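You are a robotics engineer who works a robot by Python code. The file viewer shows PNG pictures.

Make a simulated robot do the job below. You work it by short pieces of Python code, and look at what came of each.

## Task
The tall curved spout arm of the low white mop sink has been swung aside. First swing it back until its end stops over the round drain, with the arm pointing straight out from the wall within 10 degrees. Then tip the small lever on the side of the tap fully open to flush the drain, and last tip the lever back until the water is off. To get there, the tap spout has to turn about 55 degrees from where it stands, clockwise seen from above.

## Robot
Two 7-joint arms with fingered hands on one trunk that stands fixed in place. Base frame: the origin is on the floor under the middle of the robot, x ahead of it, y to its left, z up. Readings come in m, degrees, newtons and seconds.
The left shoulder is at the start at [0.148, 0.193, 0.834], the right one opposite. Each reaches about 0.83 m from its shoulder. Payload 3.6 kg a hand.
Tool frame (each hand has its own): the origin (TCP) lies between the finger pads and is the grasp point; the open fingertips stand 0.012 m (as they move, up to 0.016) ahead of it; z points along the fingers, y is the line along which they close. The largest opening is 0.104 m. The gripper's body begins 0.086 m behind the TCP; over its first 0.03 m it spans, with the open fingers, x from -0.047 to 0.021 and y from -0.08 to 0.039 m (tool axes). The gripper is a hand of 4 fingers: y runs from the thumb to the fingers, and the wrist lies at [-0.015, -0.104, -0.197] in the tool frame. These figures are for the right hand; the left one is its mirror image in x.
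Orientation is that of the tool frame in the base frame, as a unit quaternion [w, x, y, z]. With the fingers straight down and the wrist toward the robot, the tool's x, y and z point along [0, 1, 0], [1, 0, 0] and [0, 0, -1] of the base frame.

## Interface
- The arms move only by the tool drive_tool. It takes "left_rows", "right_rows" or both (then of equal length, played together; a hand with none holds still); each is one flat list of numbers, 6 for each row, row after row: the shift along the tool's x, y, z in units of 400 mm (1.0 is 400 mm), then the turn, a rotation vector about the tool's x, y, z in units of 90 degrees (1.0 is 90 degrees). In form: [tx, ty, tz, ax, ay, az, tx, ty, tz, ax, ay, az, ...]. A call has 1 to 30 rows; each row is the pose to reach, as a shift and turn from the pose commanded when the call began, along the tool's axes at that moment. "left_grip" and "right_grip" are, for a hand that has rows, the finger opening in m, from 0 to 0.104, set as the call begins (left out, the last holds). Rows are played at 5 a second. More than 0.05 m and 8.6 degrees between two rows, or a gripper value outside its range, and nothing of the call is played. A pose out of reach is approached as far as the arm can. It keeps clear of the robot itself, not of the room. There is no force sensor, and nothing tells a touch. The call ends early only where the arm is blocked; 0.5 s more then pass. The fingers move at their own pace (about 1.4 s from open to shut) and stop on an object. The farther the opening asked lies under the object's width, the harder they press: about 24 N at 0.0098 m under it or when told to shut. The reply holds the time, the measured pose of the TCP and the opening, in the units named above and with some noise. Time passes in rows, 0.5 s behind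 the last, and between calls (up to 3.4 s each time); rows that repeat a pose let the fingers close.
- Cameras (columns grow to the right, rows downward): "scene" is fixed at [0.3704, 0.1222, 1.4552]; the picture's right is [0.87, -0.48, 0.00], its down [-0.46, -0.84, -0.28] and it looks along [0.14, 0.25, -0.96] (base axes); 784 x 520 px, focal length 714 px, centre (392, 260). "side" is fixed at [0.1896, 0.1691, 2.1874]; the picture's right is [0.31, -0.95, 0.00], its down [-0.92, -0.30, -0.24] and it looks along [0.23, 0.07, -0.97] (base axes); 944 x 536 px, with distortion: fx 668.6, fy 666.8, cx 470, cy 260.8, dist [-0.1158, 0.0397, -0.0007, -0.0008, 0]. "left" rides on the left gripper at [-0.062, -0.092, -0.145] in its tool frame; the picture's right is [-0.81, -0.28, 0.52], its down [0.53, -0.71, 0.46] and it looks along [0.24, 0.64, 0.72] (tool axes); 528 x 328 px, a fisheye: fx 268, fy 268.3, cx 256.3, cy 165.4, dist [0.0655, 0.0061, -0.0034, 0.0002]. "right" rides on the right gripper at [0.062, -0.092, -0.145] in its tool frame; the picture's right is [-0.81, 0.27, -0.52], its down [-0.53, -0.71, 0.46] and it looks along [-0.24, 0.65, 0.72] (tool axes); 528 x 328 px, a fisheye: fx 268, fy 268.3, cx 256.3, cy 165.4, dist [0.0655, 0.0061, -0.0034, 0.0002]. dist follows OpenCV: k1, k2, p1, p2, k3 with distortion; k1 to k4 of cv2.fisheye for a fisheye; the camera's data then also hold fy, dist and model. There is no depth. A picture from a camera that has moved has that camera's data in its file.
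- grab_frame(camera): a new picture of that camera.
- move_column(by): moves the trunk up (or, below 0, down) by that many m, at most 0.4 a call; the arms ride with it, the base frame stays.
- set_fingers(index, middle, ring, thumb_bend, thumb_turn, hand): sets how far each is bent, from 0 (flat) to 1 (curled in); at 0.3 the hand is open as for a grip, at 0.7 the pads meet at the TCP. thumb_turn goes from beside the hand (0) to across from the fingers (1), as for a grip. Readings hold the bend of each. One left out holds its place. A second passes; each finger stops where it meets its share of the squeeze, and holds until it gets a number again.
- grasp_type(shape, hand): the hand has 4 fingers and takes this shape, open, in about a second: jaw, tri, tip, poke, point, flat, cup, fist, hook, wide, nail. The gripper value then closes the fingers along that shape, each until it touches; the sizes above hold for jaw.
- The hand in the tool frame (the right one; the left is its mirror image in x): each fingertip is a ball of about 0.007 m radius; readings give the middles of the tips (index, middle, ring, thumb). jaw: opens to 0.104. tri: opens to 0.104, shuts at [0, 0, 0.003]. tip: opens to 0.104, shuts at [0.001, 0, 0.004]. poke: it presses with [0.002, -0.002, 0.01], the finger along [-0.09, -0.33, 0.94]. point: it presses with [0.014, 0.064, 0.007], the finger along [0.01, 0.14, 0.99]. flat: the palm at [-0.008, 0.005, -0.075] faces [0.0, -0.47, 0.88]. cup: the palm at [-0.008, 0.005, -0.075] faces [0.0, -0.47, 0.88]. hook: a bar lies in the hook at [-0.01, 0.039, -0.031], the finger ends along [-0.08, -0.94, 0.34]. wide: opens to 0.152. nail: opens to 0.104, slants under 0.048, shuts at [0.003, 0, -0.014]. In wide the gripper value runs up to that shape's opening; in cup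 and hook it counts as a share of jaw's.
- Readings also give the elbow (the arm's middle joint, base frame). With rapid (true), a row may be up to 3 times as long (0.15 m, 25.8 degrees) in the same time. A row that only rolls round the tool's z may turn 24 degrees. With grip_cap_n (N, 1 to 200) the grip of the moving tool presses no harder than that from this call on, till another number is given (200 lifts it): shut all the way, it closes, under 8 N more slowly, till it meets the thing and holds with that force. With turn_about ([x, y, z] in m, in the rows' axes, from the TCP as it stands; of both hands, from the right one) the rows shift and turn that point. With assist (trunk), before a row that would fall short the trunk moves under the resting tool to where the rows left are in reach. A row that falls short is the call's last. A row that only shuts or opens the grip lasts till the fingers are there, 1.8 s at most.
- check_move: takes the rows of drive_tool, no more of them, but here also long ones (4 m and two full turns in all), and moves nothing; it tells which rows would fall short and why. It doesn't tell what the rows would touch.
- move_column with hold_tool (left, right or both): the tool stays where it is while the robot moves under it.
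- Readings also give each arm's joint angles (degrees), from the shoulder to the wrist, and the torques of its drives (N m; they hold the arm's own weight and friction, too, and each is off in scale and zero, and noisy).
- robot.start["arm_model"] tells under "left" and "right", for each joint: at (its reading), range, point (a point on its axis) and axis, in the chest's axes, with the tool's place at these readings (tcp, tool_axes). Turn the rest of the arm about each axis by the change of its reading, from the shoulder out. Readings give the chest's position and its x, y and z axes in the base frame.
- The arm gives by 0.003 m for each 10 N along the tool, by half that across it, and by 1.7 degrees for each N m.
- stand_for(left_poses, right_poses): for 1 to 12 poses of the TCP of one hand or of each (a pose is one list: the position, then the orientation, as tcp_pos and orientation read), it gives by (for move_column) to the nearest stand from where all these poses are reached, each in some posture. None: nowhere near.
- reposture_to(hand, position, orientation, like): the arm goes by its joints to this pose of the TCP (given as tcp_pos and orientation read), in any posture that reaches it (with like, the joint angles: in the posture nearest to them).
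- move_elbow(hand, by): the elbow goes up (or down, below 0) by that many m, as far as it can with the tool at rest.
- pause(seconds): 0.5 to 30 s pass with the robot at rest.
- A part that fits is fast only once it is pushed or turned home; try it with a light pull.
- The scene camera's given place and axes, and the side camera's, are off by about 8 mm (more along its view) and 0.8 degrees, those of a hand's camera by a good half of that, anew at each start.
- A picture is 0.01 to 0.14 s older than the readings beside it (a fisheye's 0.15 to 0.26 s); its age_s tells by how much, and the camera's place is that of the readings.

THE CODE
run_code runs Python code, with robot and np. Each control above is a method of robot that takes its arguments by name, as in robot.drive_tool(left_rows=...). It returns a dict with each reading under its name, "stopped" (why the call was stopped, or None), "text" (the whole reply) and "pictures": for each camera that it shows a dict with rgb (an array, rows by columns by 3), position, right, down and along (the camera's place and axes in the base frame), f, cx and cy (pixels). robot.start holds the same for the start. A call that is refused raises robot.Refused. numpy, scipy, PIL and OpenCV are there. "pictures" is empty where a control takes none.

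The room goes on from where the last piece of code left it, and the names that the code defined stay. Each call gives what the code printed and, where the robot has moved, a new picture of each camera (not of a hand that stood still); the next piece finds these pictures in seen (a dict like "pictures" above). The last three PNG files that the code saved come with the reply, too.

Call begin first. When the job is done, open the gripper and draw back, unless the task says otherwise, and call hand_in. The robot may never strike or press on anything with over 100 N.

Request:
begin()

```text
The code runs in /workdir/runs/start0.
clock: 0.0
left_tcp_pos: [0.3438, 0.4125, 0.8776]
left_orientation: [0.0, 0.707, 0.708, 0.0]
left_gripper_width: 0.1039
left_shape: jaw
left_bend: [0.3, 0.3, 0.3, 0.3, 0.97]
left_fingertips: [[-0.006, 0.0579, 0.003], [0.0104, 0.0596, 0.0034], [0.0283, 0.0602, -0.0005], [0.0, -0.0594, 0.0019]]
left_joint angles: [-0.9, 79.7, 113.2, 120.6, 104.7, -115.2, 23.4]
left_joint torques: [0.95, 5.57, 5.38, -2.2, -0.28, 0.57, -0.02]
left_elbow: [0.1171, 0.5047, 0.8192]
right_tcp_pos: [0.5992, -0.0022, 0.8554]
right_orientation: [-0.001, 0.707, 0.707, 0.0]
right_gripper_width: 0.1033
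right_shape: jaw
right_bend: [0.3, 0.3, 0.3, 0.3, 0.97]
right_fingertips: [[0.0055, 0.058, 0.0035], [-0.0106, 0.0591, 0.0039], [-0.028, 0.058, 0.0002], [0.0005, -0.0587, 0.0025]]
right_joint angles: [142.4, 14.8, -55.7, 95.9, 59.8, -115.2, 65.0]
right_joint torques: [14.49, 0.68, 6.43, 0.07, -0.55, 0.19, -0.03]
right_elbow: [0.4503, -0.2508, 0.8847]
trunk travel left (down, up): [-0.075, 0.461]
chest position: [0.134, -0.0004, 0.8488]
chest axes: [[0.691, -0.0003, -0.7228], [0.0004, 1.0, 0.0], [0.7228, -0.0003, 0.691]]
at 0 s; pictures: scene, right, left, side
```

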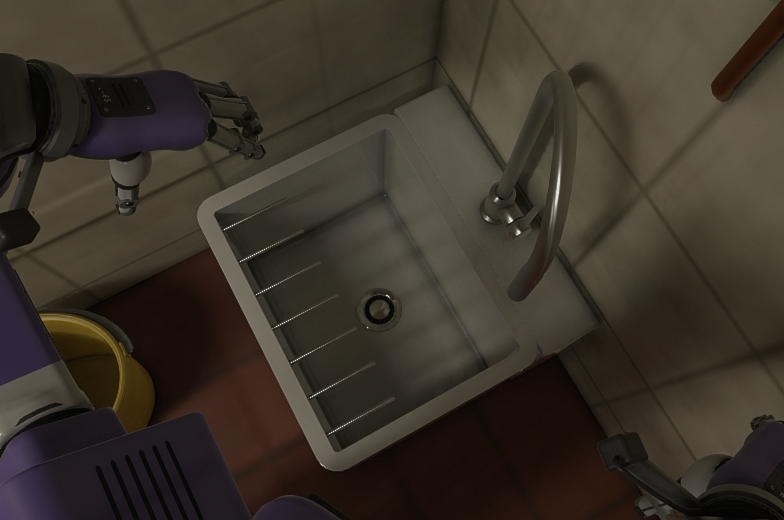

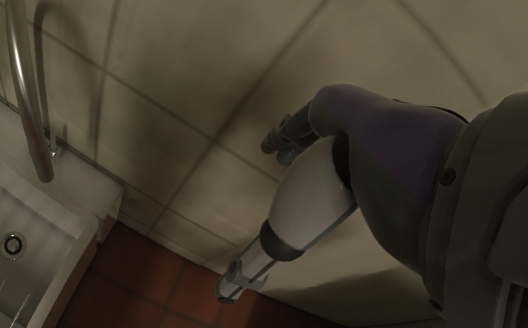

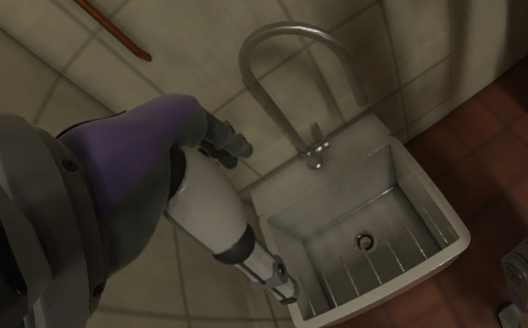

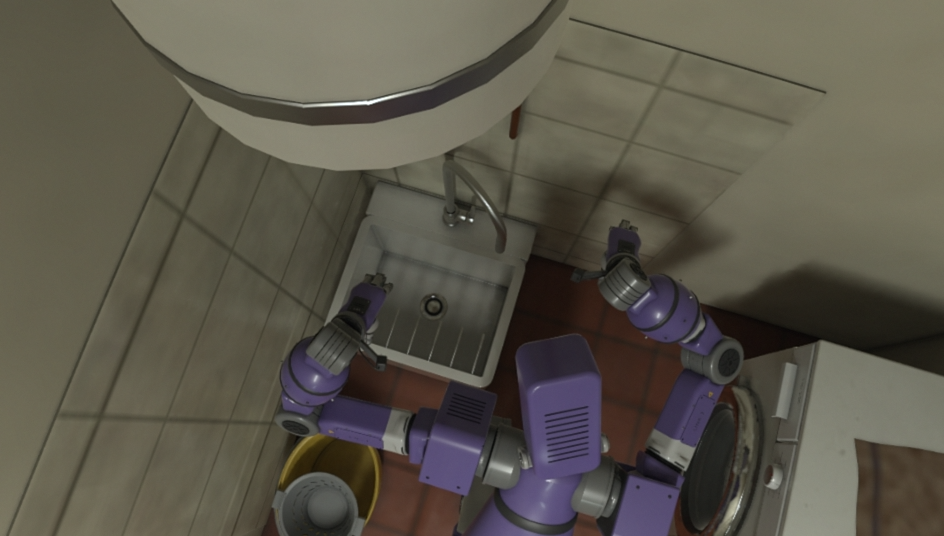

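```python
import numpy as np, cv2, json
from PIL import Image
S=robot.start
print(S.keys())
for k,v in S['pictures'].items():
    print(k,{a:b for a,b in v.items() if a!='rgb'}, v['rgb'].shape)
print(S['arm_model'])
def save(img,name,box=None,s=3,gain=1.0,gamma=1.0):
    a=img.astype(np.float32)/255
    if box is not None:
        a=a[box[1]:box[3],box[0]:box[2]]
    a=np.clip(a*gain,0,1)**gamma
    a=cv2.resize(a,None,fx=s,fy=s,interpolation=cv2.INTER_CUBIC)
    Image.fromarray((np.clip(a,0,1)*255).astype(np.uint8)).save(name)
P=S['pictures']
save(P['scene']['rgb'],'a.png',(440,40,640,320),4,1.3,0.8)
save(P['side']['rgb'],'b.png',(400,130,560,330),5,1.2,0.8)
save(P['left']['rgb'],'c.png',(220,10,420,270),4,1.3,0.8)
```

```text
dict_keys(['stopped', 'text', 'clock', 'left_tcp_pos', 'left_orientation', 'left_gripper_width', 'left_shape', 'left_bend', 'left_fingertips', 'left_joint angles', 'left_joint torques', 'left_elbow', 'right_tcp_pos', 'right_orientation', 'right_gripper_width', 'right_shape', 'right_bend', 'right_fingertips', 'right_joint angles', 'right_joint torques', 'right_elbow', 'trunk travel left (down, up)', 'chest position', 'chest axes', 'pictures', 'arm_model'])
scene {'position': array([0.3704, 0.1222, 1.4552]), 'right': array([ 0.8747, -0.4846,  0.    ]), 'down': array([-0.4648, -0.839 , -0.2831]), 'along': array([ 0.1372,  0.2476, -0.9591]), 'f': 714.3, 'cx': 392.0, 'cy': 260.0, 'age_s': 0.044} (520, 784, 3)
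right {'position': array([0.5065, 0.0587, 1.0003]), 'right': array([ 0.2744, -0.8104,  0.5175]), 'down': array([-0.7138, -0.5323, -0.4551]), 'along': array([ 0.6444, -0.2445, -0.7246]), 'f': 268.0, 'cx': 256.3, 'cy': 165.4, 'fy': 268.3, 'dist': array([ 0.0655,  0.0061, -0.0034,  0.0002]), 'model': 'fisheye', 'age_s': 0.207} (328, 528, 3)
left {'position': array([0.252 , 0.3506, 1.0208]), 'right': array([-0.2762, -0.8107, -0.5163]), 'down': array([-0.7124,  0.5333, -0.4561]), 'along': array([ 0.6451,  0.2418, -0.7249]), 'f': 268.0, 'cx': 256.3, 'cy': 165.4, 'fy': 268.3, 'dist': array([ 0.0655,  0.0061, -0.0034,  0.0002]), 'model': 'fisheye', 'age_s': 0.183} (328, 528, 3)
side {'position': array([0.1896, 0.1691, 2.1874]), 'right': array([ 0.3088, -0.9511,  0.    ]), 'down': array([-0.9239, -0.2999, -0.2376]), 'along': array([ 0.226 ,  0.0734, -0.9714]), 'f': 668.6, 'cx': 470.0, 'cy': 260.8, 'fy': 666.8, 'dist': array([-0.1158,  0.0397, -0.0007, -0.0008,  0.    ]), 'model': 'radial', 'age_s': 0.042} (536, 944, 3)
{'left': {'at': [-0.91, 79.72, 113.2, 120.56, 104.74, -115.17, 23.35], 'range': [[-66.0, 170.0], [-23.0, 147.0], [-147.0, 147.0], [2.0, 144.0], [-164.0, 164.0], [-115.0, 115.0], [-172.0, 172.0]], 'point': [[0.02, 0.1246, 0.0], [0.02, 0.1926, 0.0], [0.0197, 0.2847, -0.0167], [0.0081, 0.5044, -0.0291], [-0.0276, 0.4984, 0.0605], [-0.0914, 0.4281, 0.2318], [-0.0367, 0.4281, 0.2254]], 'axis': [[0.0, -1.0, 0.0], [0.9999, 0.0, -0.0159], [0.0028, -0.9839, 0.1784], [0.9252, 0.0703, 0.373], [0.3254, 0.3591, -0.8747], [-0.0464, -0.9179, -0.3941], [-0.9932, 0.0001, 0.1168]], 'slides': [False, False, False, False, False, False, False], 'tcp': [0.1234, 0.4131, 0.171], 'tool_axes': [[0.0001, 1.0, 0.0004], [0.691, -0.0004, 0.7229], [0.7229, 0.0002, -0.691]]}, 'right': {'at': [142.43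, 14.78, -55.65, 95.9, 59.79, -115.17, 64.99], 'range': [[-66.0, 170.0], [-23.0, 147.0], [-147.0, 147.0], [2.0, 144.0], [-164.0, 164.0], [-115.0, 115.0], [-172.0, 172.0]], 'point': [[0.02, -0.1246, 0.0], [0.02, -0.1926, 0.0], [0.0752, -0.2165, 0.0717], [0.1947, -0.249, 0.254], [0.176, -0.1784, 0.3174], [0.102, -0.0177, 0.4015], [0.1567, -0.0177, 0.3951]], 'axis': [[0.0, -1.0, 0.0], [0.7926, 0.0, -0.6097], [0.5896, -0.2552, 0.7664], [-0.7422, -0.5455, 0.3893], [-0.3776, 0.8203, 0.4296], [0.105, -0.423, 0.9], [0.9932, -0.0004, -0.116]], 'slides': [False, False, False, False, False, False, False], 'tcp': [0.3168, -0.0028, 0.3409], 'tool_axes': [[0.0004, 1.0, 0.0002], [0.6904, -0.0004, 0.7234], [0.7234, -0.0001, -0.6904]]}}
at 0 s; pictures: a.png, b.png, c.png
```

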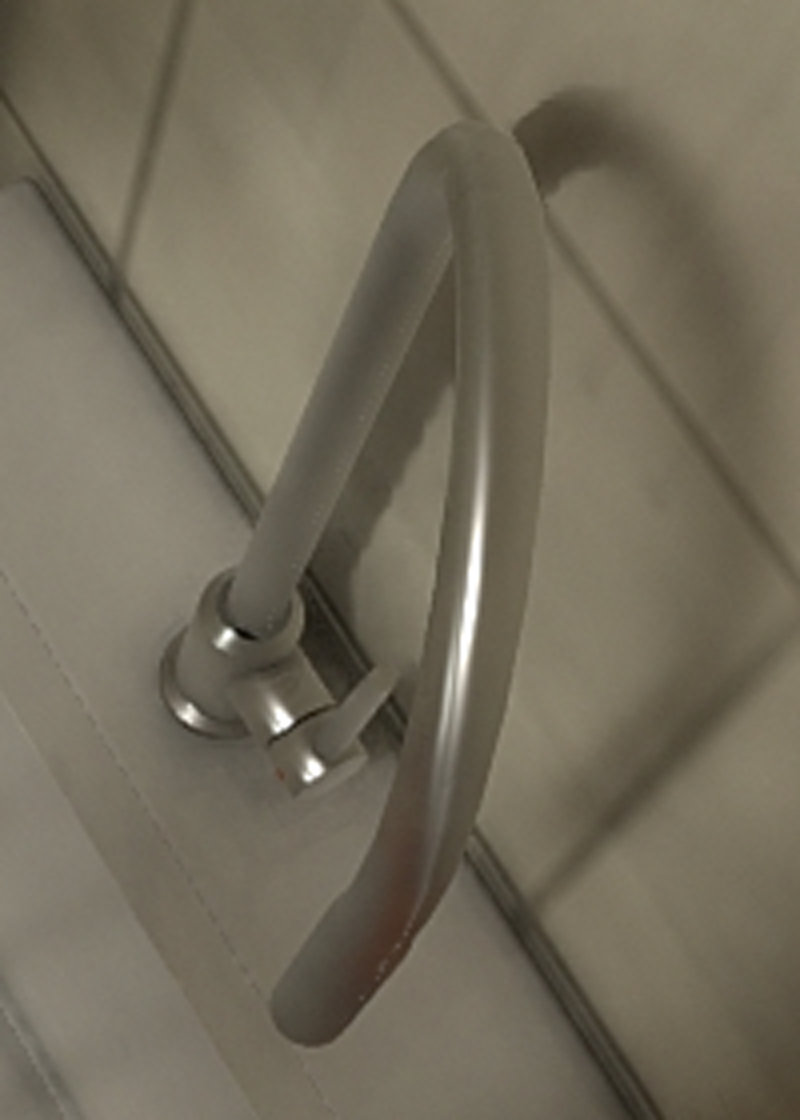

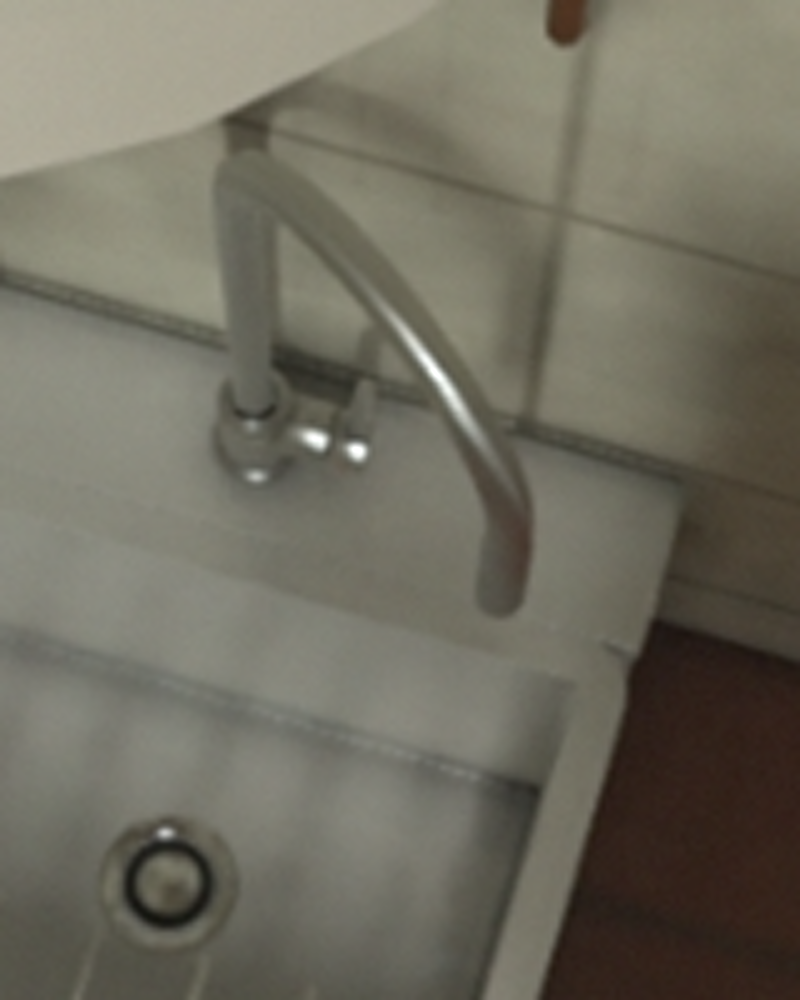

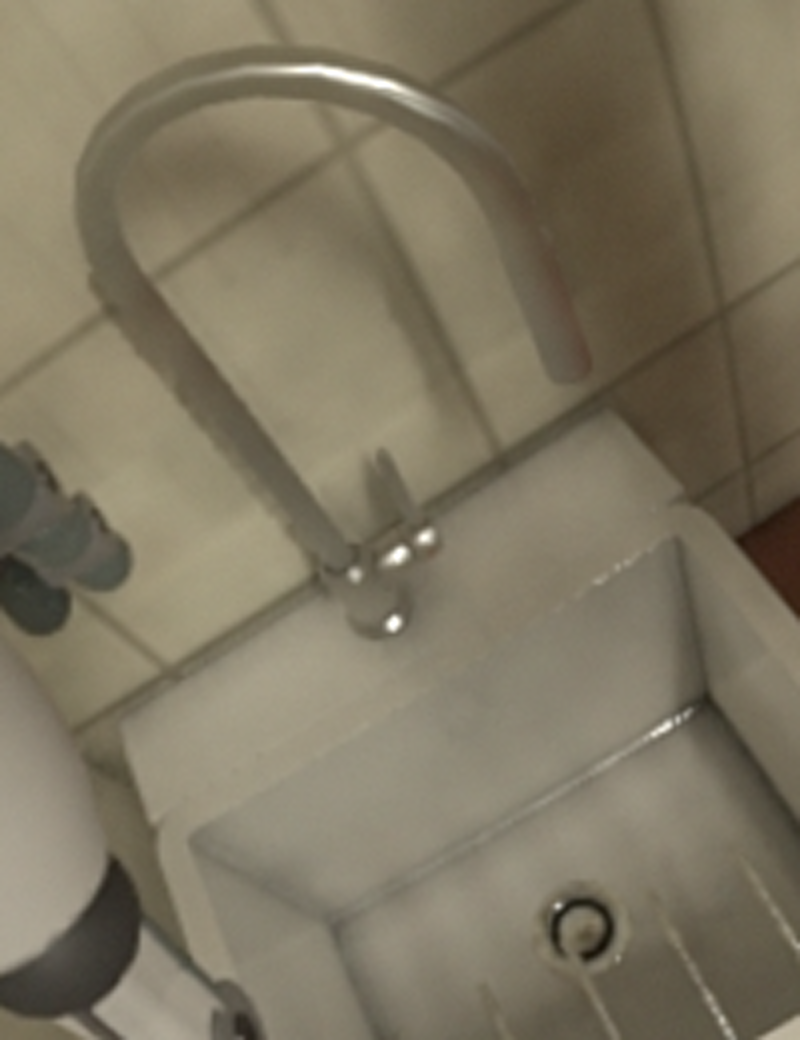

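```python
from scipy.spatial.transform import Rotation as Rot
from scipy.optimize import least_squares
def K(c): return np.array([[c['f'],0,c['cx']],[0,c.get('fy',c['f']),c['cy']],[0,0,1.]])
def Rc(c): return np.array([c['right'],c['down'],c['along']],float)
def proj(c,X):
    X=np.atleast_2d(np.array(X,float))
    q=(X-c['position'])@Rc(c).T
    m=c.get('model')
    if m=='fisheye':
        r=np.hypot(q[:,0],q[:,1]); th=np.arctan2(r,q[:,2]); k=c['dist']
        td=th*(1+k[0]*th**2+k[1]*th**4+k[2]*th**6+k[3]*th**8)
        x=q[:,0]/np.maximum(r,1e-9)*td; y=q[:,1]/np.maximum(r,1e-9)*td
    else:
        x=q[:,0]/q[:,2]; y=q[:,1]/q[:,2]
        if m=='radial':
            k1,k2,p1,p2,k3=c['dist']; r2=x*x+y*y; f=1+k1*r2+k2*r2**2+k3*r2**3
            x,y=x*f+2*p1*x*y+p2*(r2+2*x*x), y*f+p1*(r2+2*y*y)+2*p2*x*y
    return np.stack([c['f']*x+c['cx'],c.get('fy',c['f'])*y+c['cy']],1)
def ray(c,uv):
    p=np.array([[uv]],float); m=c.get('model')
    if m=='fisheye': n=cv2.fisheye.undistortPoints(p,K(c),np.array(c['dist'],float))[0,0]
    elif m=='radial': n=cv2.undistortPoints(p,K(c),np.array(c['dist'],float))[0,0]
    else: n=[(uv[0]-c['cx'])/c['f'],(uv[1]-c['cy'])/c['f']]
    d=Rc(c).T@np.array([n[0],n[1],1.]); return d/np.linalg.norm(d)
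def tri(obs):
    A=np.zeros((3,3));b=np.zeros(3)
    for c,uv in obs:
        d=ray(c,uv);M=np.eye(3)-np.outer(d,d);A+=M;b+=M@c['position']
    X=np.linalg.solve(A,b)
    return X,[np.round(proj(c,X)[0]-uv,1).tolist() for c,uv in obs]
def onz(c,uv,z):
    d=ray(c,uv);return c['position']+d*(z-c['position'][2])/d[2]
np.set_printoptions(precision=4,suppress=True,linewidth=160)
sc,sd,lf,rt=P['scene'],P['side'],P['left'],P['right']
def z(box,s,u,v): return (box[0]+(u+.5)/s-.5, box[1]+(v+.5)/s-.5)
A=lambda u,v:z((440,40),4,u,v); B=lambda u,v:z((400,130),5,u,v); C=lambda u,v:z((220,10),4,u,v)
print('drain',tri([(sc,(379,309.5)),(sd,B(168,882)),(lf,C(581,928)),(rt,(13,244))]))
print('spout end',tri([(sc,A(311,1012)),(sd,B(500,596)),(lf,C(567,368)),(rt,(46,176))]))
print('lever tip',tri([(sc,A(385,675)),(sd,B(366,385)),(lf,C(382,455))]))
print('neck',tri([(sc,A(258,610)),(sd,B(254,400)),(lf,C(340,555))]))
print('base',tri([(sc,A(215,680)),(sd,B(255,445)),(lf,C(378,610))]))
print('deck right back',tri([(sc,(599,325)),(sd,B(682,482)),(lf,C(607,408)),(rt,(124,186))]))
print('deck left back',tri([(sc,(446,85)),(sd,(377,183)),(lf,C(122,720))]))
save(P['right']['rgb'],'a.png',(0,0,200,328),3,1.3,0.8)
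save(P['scene']['rgb'],'b.png',(465,170,565,260),9,1.4,0.8)
```

```text
drain (array([0.5157, 0.3983, 0.044 ]), [[9.7, 0.2], [0.7, -2.5], [1.6, 3.3], [-4.5, 1.5]])
spout end (array([0.6174, 0.2294, 0.5889]), [[6.2, -0.2], [0.6, -1.5], [2.0, 1.5], [-5.6, 1.0]])
lever tip (array([0.7235, 0.335 , 0.5024]), [[0.9, 0.3], [-0.1, 0.5], [-0.5, 0.1]])
neck (array([0.7144, 0.3943, 0.4502]), [[-0.2, -0.8], [0.5, 0.2], [-0.0, 0.2]])
base (array([0.7089, 0.3954, 0.3798]), [[0.7, -0.8], [0.0, 0.5], [0.1, 0.1]])
deck right back (array([0.7782, 0.1561, 0.3379]), [[7.0, -3.2], [1.2, 0.1], [1.5, 0.3], [-4.5, 1.4]])
deck left back (array([0.7516, 0.6238, 0.3785]), [[-0.6, 1.8], [3.0, -0.5], [-2.5, 1.7]])
at 0 s; pictures: a.png, b.png
```

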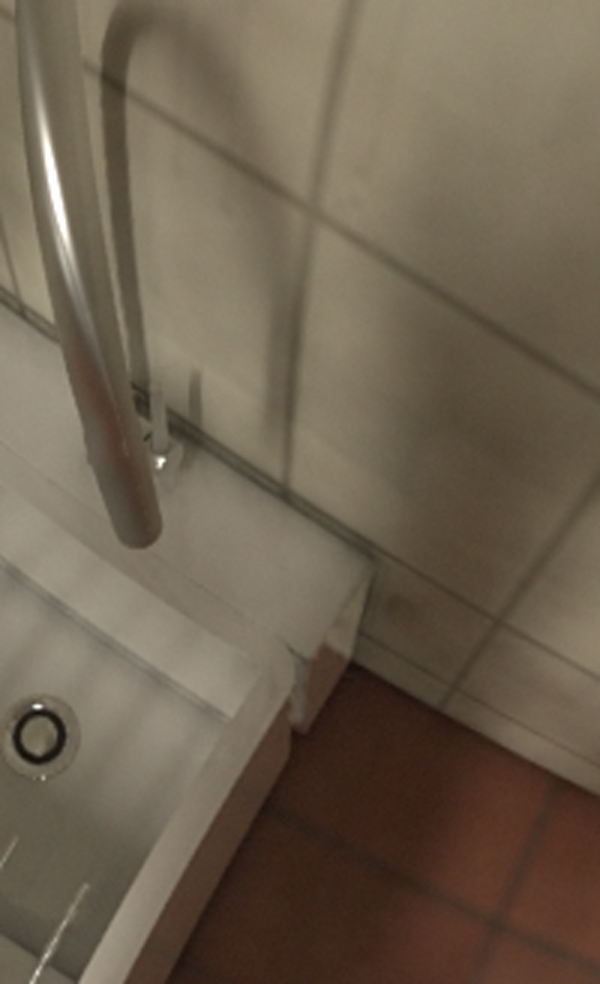

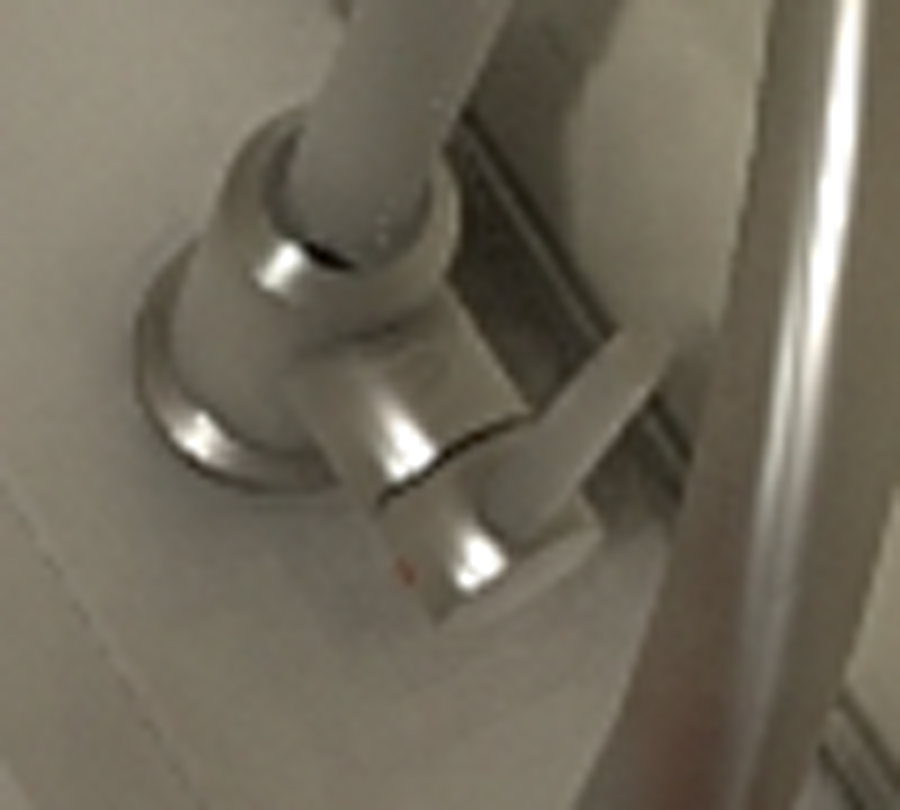

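```python
save(P['scene']['rgb'],'a.png',None,2,1.5,0.75)
save(P['side']['rgb'],'b.png',(250,0,750,536),2.4,1.2,0.8)
save(P['left']['rgb'],'c.png',None,3,1.3,0.8)
```

```text
at 0 s; pictures: a.png, b.png, c.png
```

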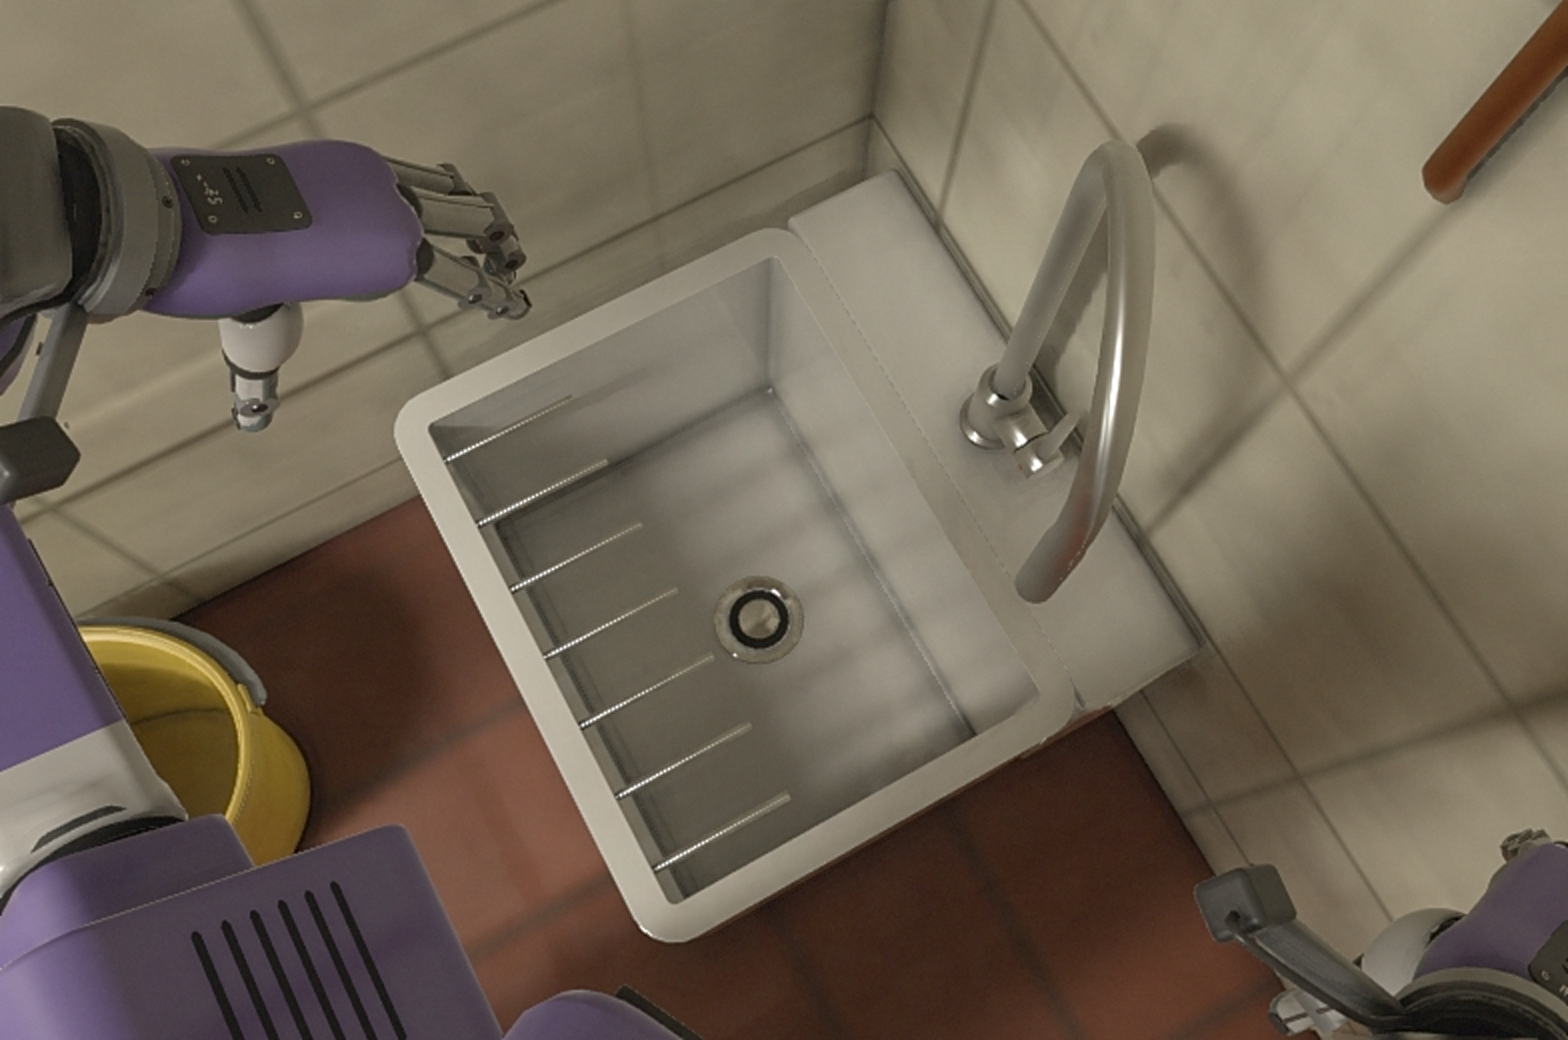

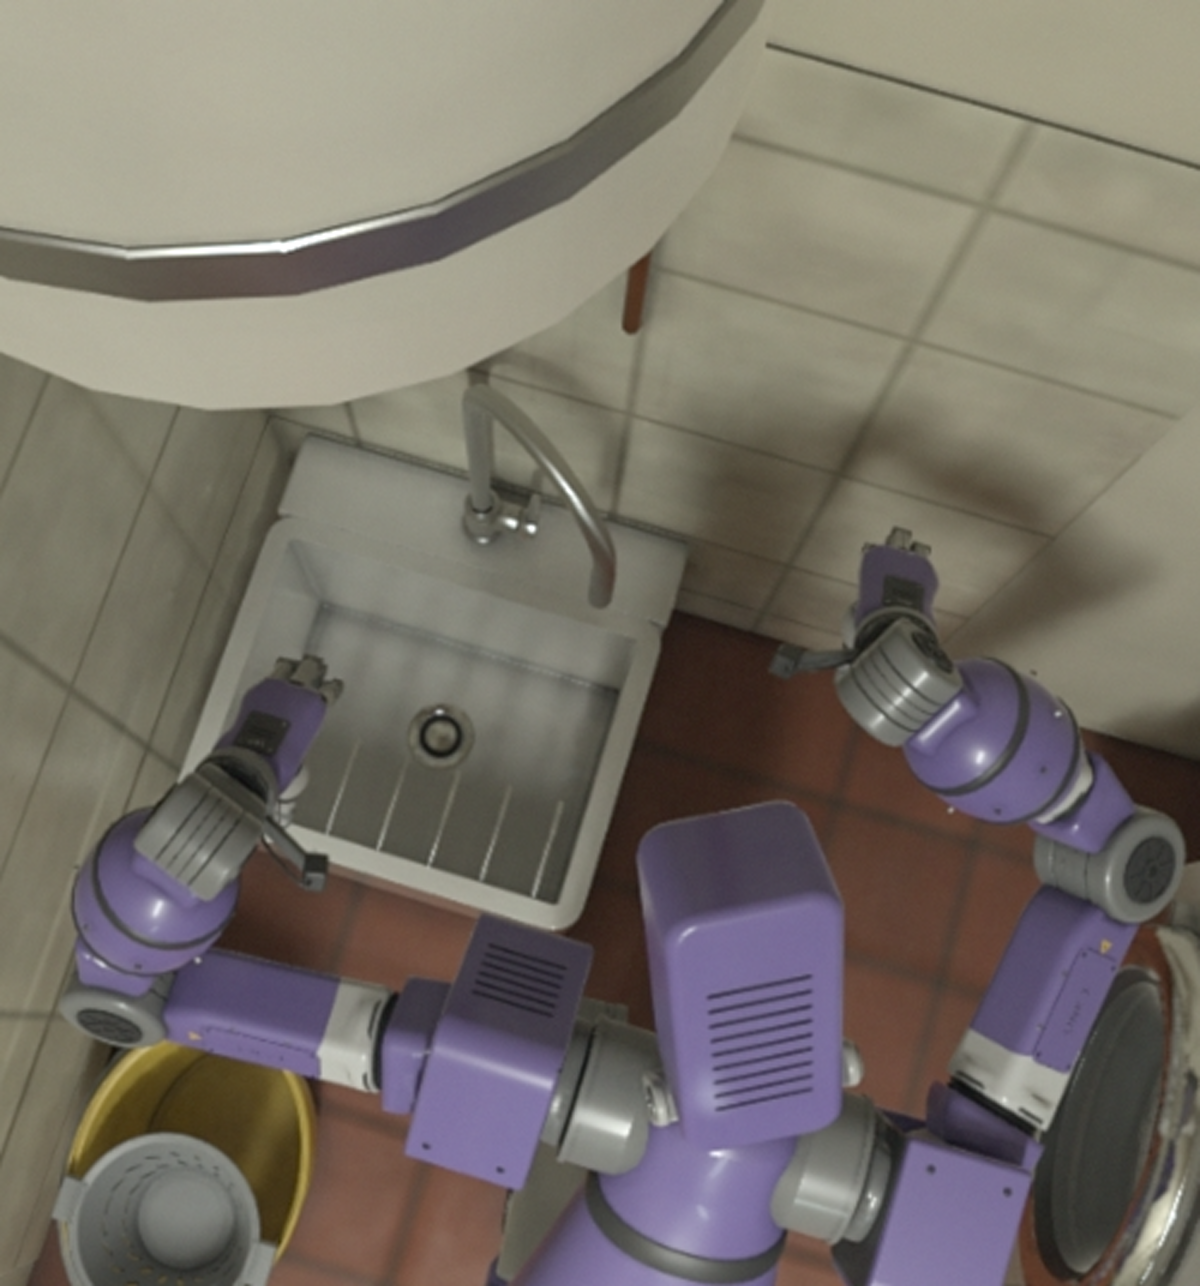

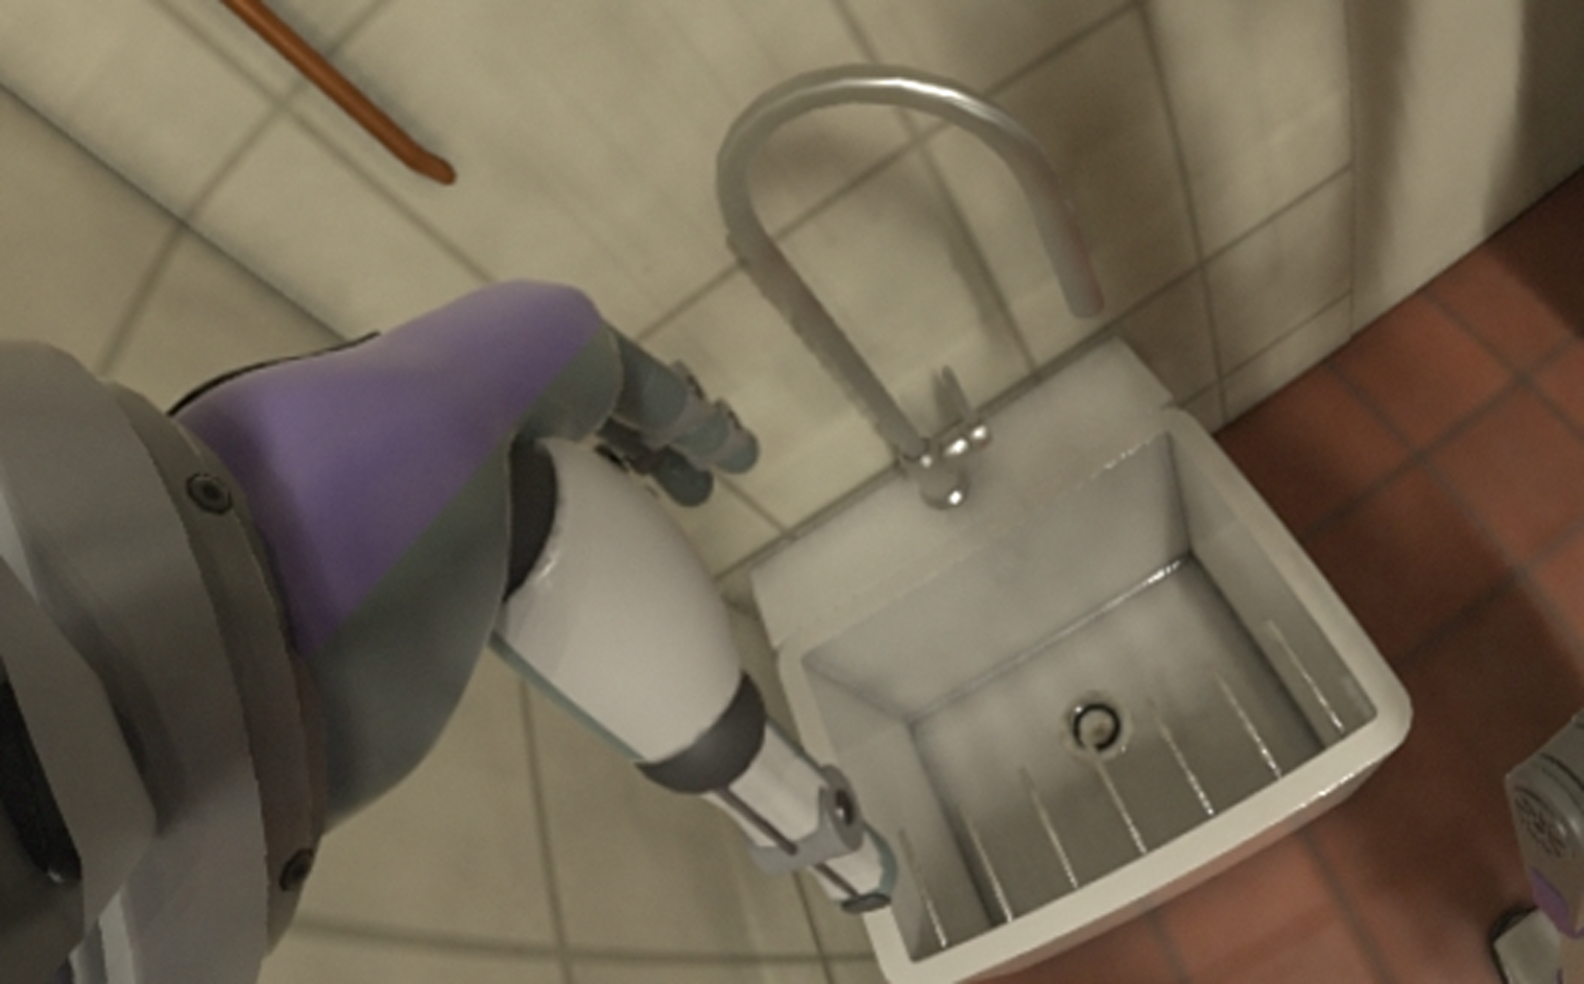

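```python
a=lambda u,v:z((0,0),2,u,v); b=lambda u,v:z((250,0),2.4,u,v); c3=lambda u,v:z((0,0),3,u,v)
pts={
'rimBL':dict(scene=a(774,257),side=b(290,539),left=c3(803,660)),
'rimBR':dict(scene=a(1040,693),side=b(633,640),left=c3(1168,432),right=c3(255,662)),
'rimFL':dict(scene=a(430,427),left=c3(915,962)),
'rimFR':dict(scene=a(678,905),side=b(557,905),left=c3(1376,713)),
'flBL':dict(scene=a(770,388),side=b(322,601),left=c3(910,722)),
'drain':dict(scene=a(759,619),side=b(440,735),left=c3(1096,726),right=c3(39,734)),
'deckBR':dict(scene=a(1200,650),side=b(690,544),left=c3(1118,337),right=c3(373,560)),
'deckBL':dict(scene=a(893,171),side=b(307,435),left=c3(750,573)),
'tile1':dict(scene=a(1287,380),side=b(631,412),left=c3(918,142),right=c3(312,210)),
'tile2':dict(scene=a(1297,775),left=c3(1200,265),right=c3(505,622)),
'tile3':dict(scene=a(1520,718),side=b(840,473),left=c3(1138,5)),
'rod7':dict(scene=a(789,798),side=b(561,803),left=c3(1272,623),right=c3(87,886)),
'rod1':dict(scene=a(571,399),left=c3(903,830)),
'rod3':dict(scene=a(641,525),side=b(358,742),left=c3(1023,770)),
'end':dict(scene=A(311,1012),side=B(500,596),left=C(567,368),right=c3(138,530)),
'levertip':dict(scene=A(385,675),side=B(366,385),left=C(382,455),right=c3(157,386)),
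'neck':dict(scene=A(258,610),side=B(254,400),left=C(340,555)),
'pipe':dict(scene=a(1445,185),side=b(632,327)),
}
names=['scene','side','left','right']
def adj(c,p):
    d=dict(c);R=Rot.from_rotvec(p[3:]).as_matrix()
    d['position']=c['position']+p[:3]
    for k in('right','down','along'): d[k]=R@c[k]
    return d
X0=np.array([tri([(P[k],uv) for k,uv in o.items()])[0] for o in pts.values()])
sig={'scene':(0.008,0.8),'side':(0.008,0.8),'left':(0.004,0.5),'right':(0.004,0.5)}
keys=list(pts)
def res(x):
    cams={n:adj(P[n],x[6*i:6*i+6]) for i,n in enumerate(names)}
    X=x[24:].reshape(-1,3);r=[]
    for i,n in enumerate(names):
        r+=list(x[6*i:6*i+3]/sig[n][0]*1.5)+list(np.degrees(x[6*i+3:6*i+6])/sig[n][1]*1.5)
    for j,o in enumerate(pts.values()):
        for k,uv in o.items(): r+=list((proj(cams[k],X[j])[0]-uv)/0.8)
    g=lambda n:X[keys.index(n)]
    zs=np.array([g(n)[2] for n in('rimBL','rimBR','rimFL','rimFR','deckBR','deckBL')]); r+=list((zs-zs.mean())/0.002)
    r+=[(g('tile1')[2]-g('tile3')[2])/0.002,(g('tile2')[1]-g('tile3')[1])/0.002,(g('tile2')[0]-g('tile3')[0])/0.002]
    return np.array(r)
o=least_squares(res,np.r_[np.zeros(24),X0.ravel()],loss='soft_l1')
print(o.cost)
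for i,n in enumerate(names): print(n,o.x[6*i:6*i+3],np.degrees(o.x[6*i+3:6*i+6]))
cams={n:adj(P[n],o.x[6*i:6*i+6]) for i,n in enumerate(names)}
CORR={n:o.x[6*i:6*i+6].copy() for i,n in enumerate(names)}
for n,X in zip(keys,o.x[24:].reshape(-1,3)): print(n,X,[np.round(proj(cams[k],X)[0]-uv,1).tolist() for k,uv in pts[n].items()])
print('left wall floor',onz(cams['scene'],a(420,493),0),onz(cams['scene'],a(190,610),0))
print('back wall floor',onz(cams['scene'],a(1115,712),0),onz(cams['scene'],a(1215,872),0))
```

```text
24.7917957310845
scene [ 0.0003  0.0029 -0.0106] [-0.7181 -1.1292  0.2312]
side [0.0006 0.0008 0.0007] [-0.0321 -0.3896 -0.6426]
left [-0.002  -0.0005  0.0022] [-0.1077  0.178   0.1271]
right [ 0.0016 -0.0004 -0.0007] [-0.0174  0.0659 -0.1782]
rimBL [0.661  0.6187 0.3109] [[-0.1, 0.3], [-0.1, -0.2], [-0.3, -0.2]]
rimBR [0.6646 0.1806 0.3117] [[-0.2, -0.1], [0.2, -0.4], [-1.7, 0.5], [1.0, 1.2]]
rimFL [0.3318 0.6168 0.311 ] [[0.1, 0.1], [-0.2, 0.1]]
rimFR [0.3342 0.1748 0.3104] [[-0.5, -0.3], [0.2, -0.4], [0.6, -0.5]]
flBL [0.6601 0.6145 0.015 ] [[0.2, -0.2], [0.1, 0.6], [-0.1, 0.1]]
drain [0.5284 0.3963 0.0219] [[0.3, -0.2], [0.2, 0.1], [0.3, 0.3], [-0.2, -0.0]]
deckBR [0.7987 0.1486 0.3109] [[0.1, -0.4], [-0.2, 0.6], [-0.2, -0.4], [0.3, 0.5]]
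deckBL [0.7957 0.6433 0.3111] [[-0.0, -0.0], [0.1, -0.2], [0.1, 0.2]]
tile1 [0.8055 0.2526 0.6549] [[0.5, 0.5], [-1.7, 0.1], [-1.2, 0.4], [0.0, 0.2]]
tile2 [0.8072 0.0262 0.322 ] [[1.1, 0.6], [0.2, 0.4], [-2.4, -0.3]]
tile3 [0.8075 0.0246 0.6539] [[-0.4, -2.2], [0.9, 0.5], [0.6, -1.8]]
rod7 [0.4488 0.2048 0.3027] [[-0.0, -0.1], [0.2, 0.4], [-0.0, -0.0], [-0.0, -0.2]]
rod1 [0.4463 0.5815 0.3161] [[0.0, 0.1], [-0.2, 0.0]]
rod3 [0.4483 0.459  0.3037] [[-0.1, 0.2], [-0.2, -0.4], [0.1, -0.1]]
end [0.6279 0.2261 0.5803] [[-0.0, 0.1], [-0.5, 0.1], [0.7, 0.1], [0.2, -0.6]]
levertip [0.7514 0.3335 0.4681] [[0.2, 0.7], [-0.3, -0.2], [-0.4, 0.1], [-0.1, -0.2]]
neck [0.7464 0.3952 0.4053] [[-0.4, -0.2], [0.4, -0.6], [0.6, -0.0]]
pipe [0.7892 0.2581 0.8913] [[-0.0, -0.0], [0.1, -0.0]]
left wall floor [0.2809 0.6897 0.    ] [0.022  0.6865 0.    ]
back wall floor [0.8031 0.1422 0.    ] [ 0.805  -0.0397  0.    ]
at 0 s; pictures: none, as the robot has not moved
```

```python
AX=np.array([0.746,0.3955])
def spout(ang,zc=0.66,Rr=0.1035,zend=0.58,ax=None,n=40):
    ax=AX if ax is None else ax
    d=np.array([-np.cos(np.radians(ang)),-np.sin(np.radians(ang))])
    L=[(0,zz) for zz in np.linspace(0.405,zc,n)]+[(Rr-Rr*np.cos(t),zc+Rr*np.sin(t)) for t in np.linspace(0,np.pi,2*n)]+[(2*Rr,zz) for zz in np.linspace(zc,zend,n//2)]
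    return np.array([[*(ax+r*d),zz] for r,zz in L])
ob={'left':[C(97,205),C(130,125),C(200,82),C(290,70),C(400,98),C(480,158),C(530,255),C(130,300),C(230,420),C(567,368)],
    'scene':[A(500,300),A(492,500),A(462,700),A(420,860),A(360,955),A(400,270),A(320,460)],
    'side':[B(245,190),B(320,238),B(400,335),B(470,440),B(506,530),B(247,300)],
    'right':[c3(50,50),c3(62,200),c3(95,370),c3(125,490)]}
def r2(x):
    Sx=spout(x[0],x[1],x[2],0.575,x[3:5],n=200);r=[]
    for k,l in ob.items():
        pp=proj(cams[k],Sx)
        for uv in l: r.append(np.min(np.linalg.norm(pp-uv,axis=1)))
    return np.r_[r,(x[3:5]-AX)/0.003]
o2=least_squares(r2,[55,0.66,0.1035,*AX],diff_step=1e-3,x_scale=[1,.002,.002,.002,.002]);print(o2.x,o2.fun.round(1))
def overlay(c,Xs,name,box=None,s=3,gain=1.3,gamma=0.8,cols=None):
    img=c['rgb'];box=box or (0,0,img.shape[1],img.shape[0])
    im=np.clip(img[box[1]:box[3],box[0]:box[2]].astype(np.float32)/255*gain,0,1)**gamma
    im=(np.clip(cv2.resize(im,None,fx=s,fy=s,interpolation=cv2.INTER_CUBIC),0,1)*255).astype(np.uint8).copy()
    for i,X in enumerate(Xs):
        col=[(255,0,0),(0,255,0),(0,128,255),(255,255,0),(255,0,255)][i%5]
        for p in proj(c,X):
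            if np.all(np.abs(p)<5000): cv2.circle(im,(int(round((p[0]-box[0]+.5)*s-.5)),int(round((p[1]-box[1]+.5)*s-.5))),2,col,-1)
    Image.fromarray(im).save(name)
x=o2.x;Sx=spout(x[0],x[1],x[2],0.58,x[3:5],n=14)
overlay(cams['left'],[Sx],'a.png',(220,10,420,270),4)
overlay(cams['scene'],[Sx],'b.png',(440,40,640,320),4)
```

```text
[55.4928  0.699   0.1046  0.7448  0.3982] [ 0.2  0.4  0.6  0.6  0.1  0.3  0.   1.8  0.8  1.   0.1  0.3  0.3  0.5  0.8  0.5  1.1  1.6  0.8  1.3  1.1  0.6  1.1  1.2  0.5  0.2  0.1 -0.4  0.9]
at 0 s; pictures: a.png, b.png
```

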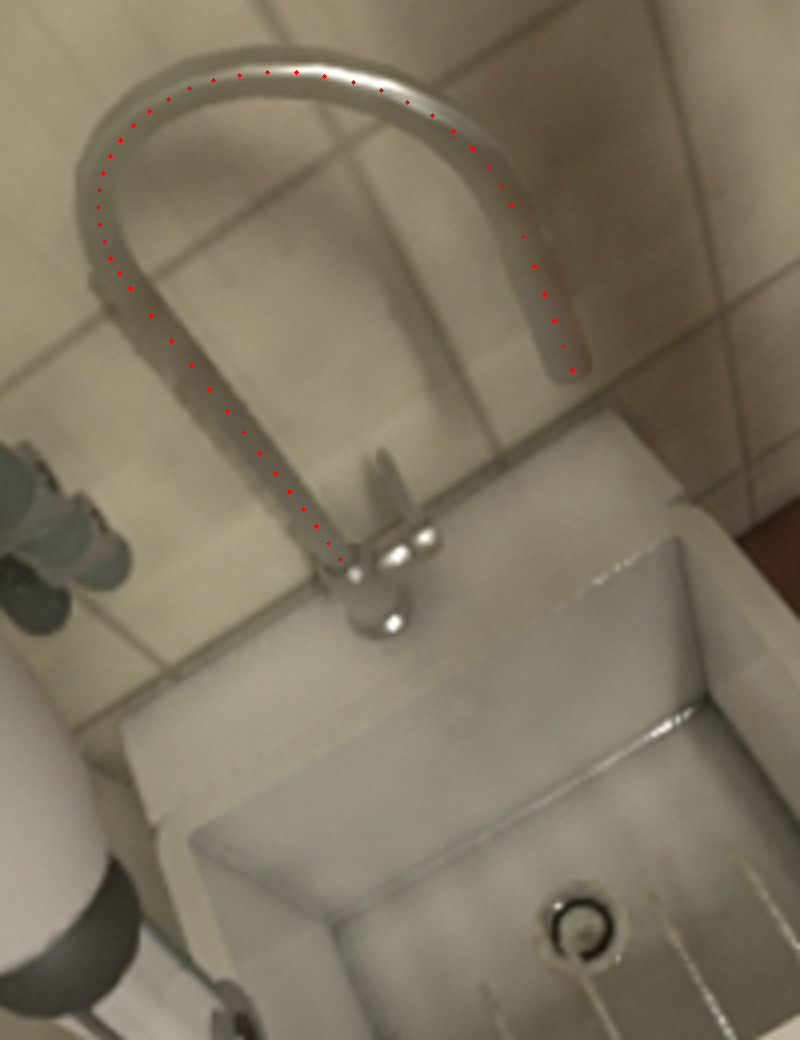

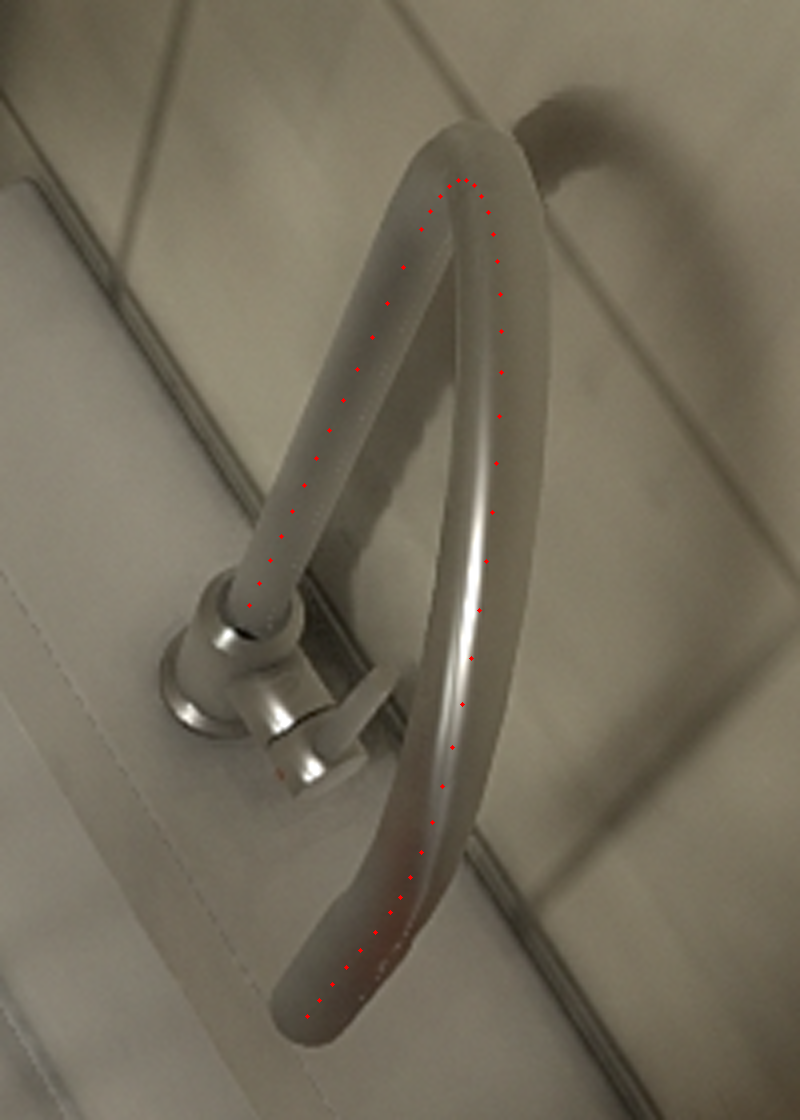

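```python
from scipy.spatial.transform import Slerp
AX=np.array([0.7452,0.397]); ZC=0.699; RR=0.1046
def q2R(q): return Rot.from_quat([q[1],q[2],q[3],q[0]]).as_matrix()
def R2q(R):
    x,y,z_,w=Rot.from_matrix(R).as_quat(); return [float(w),float(x),float(y),float(z_)]
def frame(zv,yv):
    zv=np.array(zv,float);zv/=np.linalg.norm(zv);yv=np.array(yv,float);yv-=zv*(yv@zv);yv/=np.linalg.norm(yv)
    return np.stack([np.cross(yv,zv),yv,zv],1)
last=S
cmd={h:(np.array(S[h+'_tcp_pos'],float),q2R(S[h+'_orientation'])) for h in('left','right')}
def meas(h='left',r=None):
    r=r or last; return np.array(r[h+'_tcp_pos'],float),q2R(r[h+'_orientation'])
def interp(p0,R0,p1,R1,dp=0.025,da=6):
    ang=np.degrees(Rot.from_matrix(R0.T@R1).magnitude())
    n=max(1,int(np.ceil(max(np.linalg.norm(p1-p0)/dp,ang/da))))
    rv=Rot.from_matrix(R0.T@R1).as_rotvec()
    return [(p0+(p1-p0)*t,R0@Rot.from_rotvec(rv*t).as_matrix()) for t in np.arange(1,n+1)/n]
def rows(poses,h='left'):
    p0,R0=cmd[h];out=[]
    for p,R in poses: out+=list(R0.T@(p-p0)/0.4)+list(np.degrees(Rot.from_matrix(R0.T@R).as_rotvec())/90)
    return [float(v) for v in out]
def report(r,h='left'):
    p,R=meas(h,r);pc,Rc_=cmd[h]
    print('t',r['clock'],'stopped',r['stopped'],'pos',p,'err mm',((p-pc)*1000).round(1),'deg',np.degrees(Rot.from_matrix(R@Rc_.T).as_rotvec()).round(1),'w',r[h+'_gripper_width'])
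    print('  joints',r[h+'_joint angles'],'elbow',r[h+'_elbow'],'tq',r[h+'_joint torques'])
def play(poses,h='left',grip=None,quiet=False,**kw):
    global last
    for i in range(0,len(poses),30):
        ch=poses[i:i+30];args={h+'_rows':rows(ch,h)}
        if grip is not None: args[h+'_grip']=grip
        r=robot.drive_tool(**args,**kw);last=r;cmd[h]=ch[-1]
        if not quiet: report(r,h)
        if r['stopped']:
            print(r['text']);cmd[h]=meas(h,r);break
    return r
def path(way,h='left',dp=0.025,da=6):
    p0,R0=cmd[h];L=[]
    for p,R in way:
        p=np.array(p,float);L+=interp(p0,R0,p,R,dp,da);p0,R0=p,R
    return L
def check(poses,h='left'):
    print(robot.check_move(**{h+'_rows':rows(poses,h)})['text'])
def spose(ang,phi=45,back=0.0):
    d=np.array([-np.cos(np.radians(ang)),-np.sin(np.radians(ang)),0]);up=np.array([0,0,1.])
    n=d*np.cos(np.radians(phi))+up*np.sin(np.radians(phi))
    p=np.array([*AX,ZC])+d*RR+n*(RR+back)
    return p,frame(-n,np.cross(up,d))
for a_ in(55.5,0): print(spose(a_))
L=path([spose(55.5,45,0.10),spose(55.5,45,0)],dp=0.045,da=8)+[spose(t) for t in np.linspace(50,0,8)]
print(len(L));check(L)
```

```text
(array([0.6441, 0.2498, 0.773 ]), array([[ 0.4005,  0.8241,  0.4005],
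       [ 0.5827, -0.5664,  0.5827],
       [ 0.7071,  0.    , -0.7071]]))
(array([0.5666, 0.397 , 0.773 ]), array([[ 0.7071,  0.    ,  0.7071],
       [ 0.    , -1.    , -0.    ],
       [ 0.7071,  0.    , -0.7071]]))
19
every row is in reach
left fingertips at the last pose, as now bent (base frame): [[0.563, 0.339, 0.766], [0.576, 0.338, 0.778], [0.585, 0.337, 0.792], [0.567, 0.456, 0.771]]
at 0 s; pictures: scene, side
```

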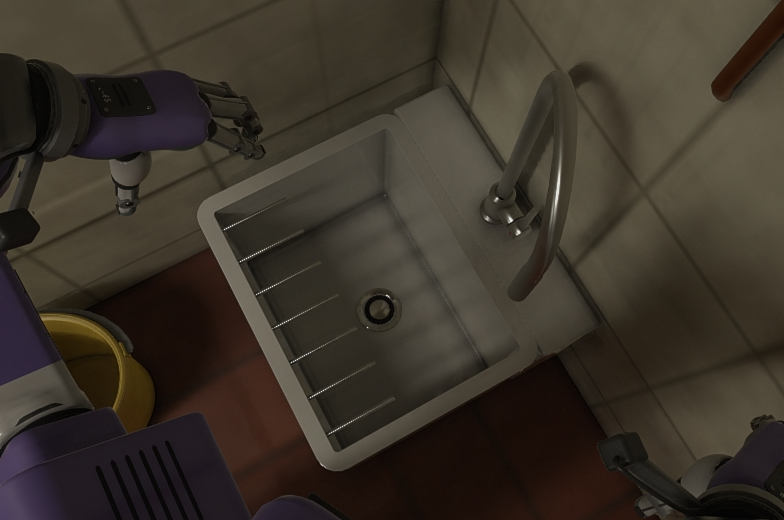

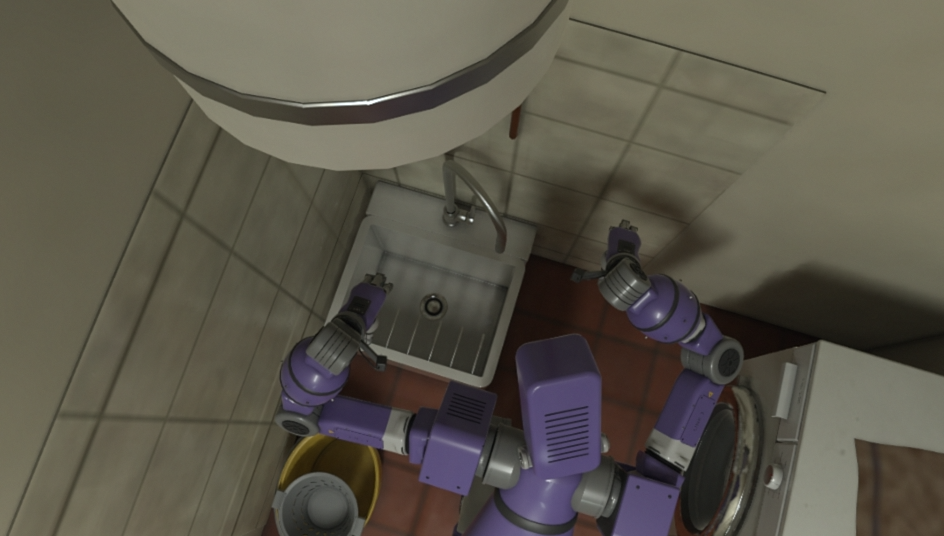

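```python
p,R=cmd['right']
r=play(path([(p+[0,-0.07,0],R)],'right'),'right')
p,R=spose(55.5,45,0.07)
r=play(path([(p+[-0.06,0.06,0.04],R)]),'left')
```

```text
t 1.1 stopped None pos [ 0.6009 -0.0721  0.8537] err mm [ 1.7  0.1 -1.7] deg [0. 0. 0.] w 0.1033
  joints [145.7, 29.4, -61.2, 102.3, 68.8, -108.0, 63.4] elbow [0.4235, -0.3253, 0.8972] tq [14.32, -0.31, 7.02, -0.62, -0.52, 0.09, -0.08]
t 3.8 stopped None pos [0.5551 0.2685 0.8615] err mm [-0.9 -0.5 -1. ] deg [ 0.   0.2 -0.3] w 0.1039
  joints [-11.0, 114.1, 95.1, 129.3, 69.9, -90.1, 9.8] elbow [0.2761, 0.4623, 0.9135] tq [7.43, 2.01, 8.9, -3.57, -0.96, 0.39, -0.02]
at 4 s; pictures: scene, right, left, side
```

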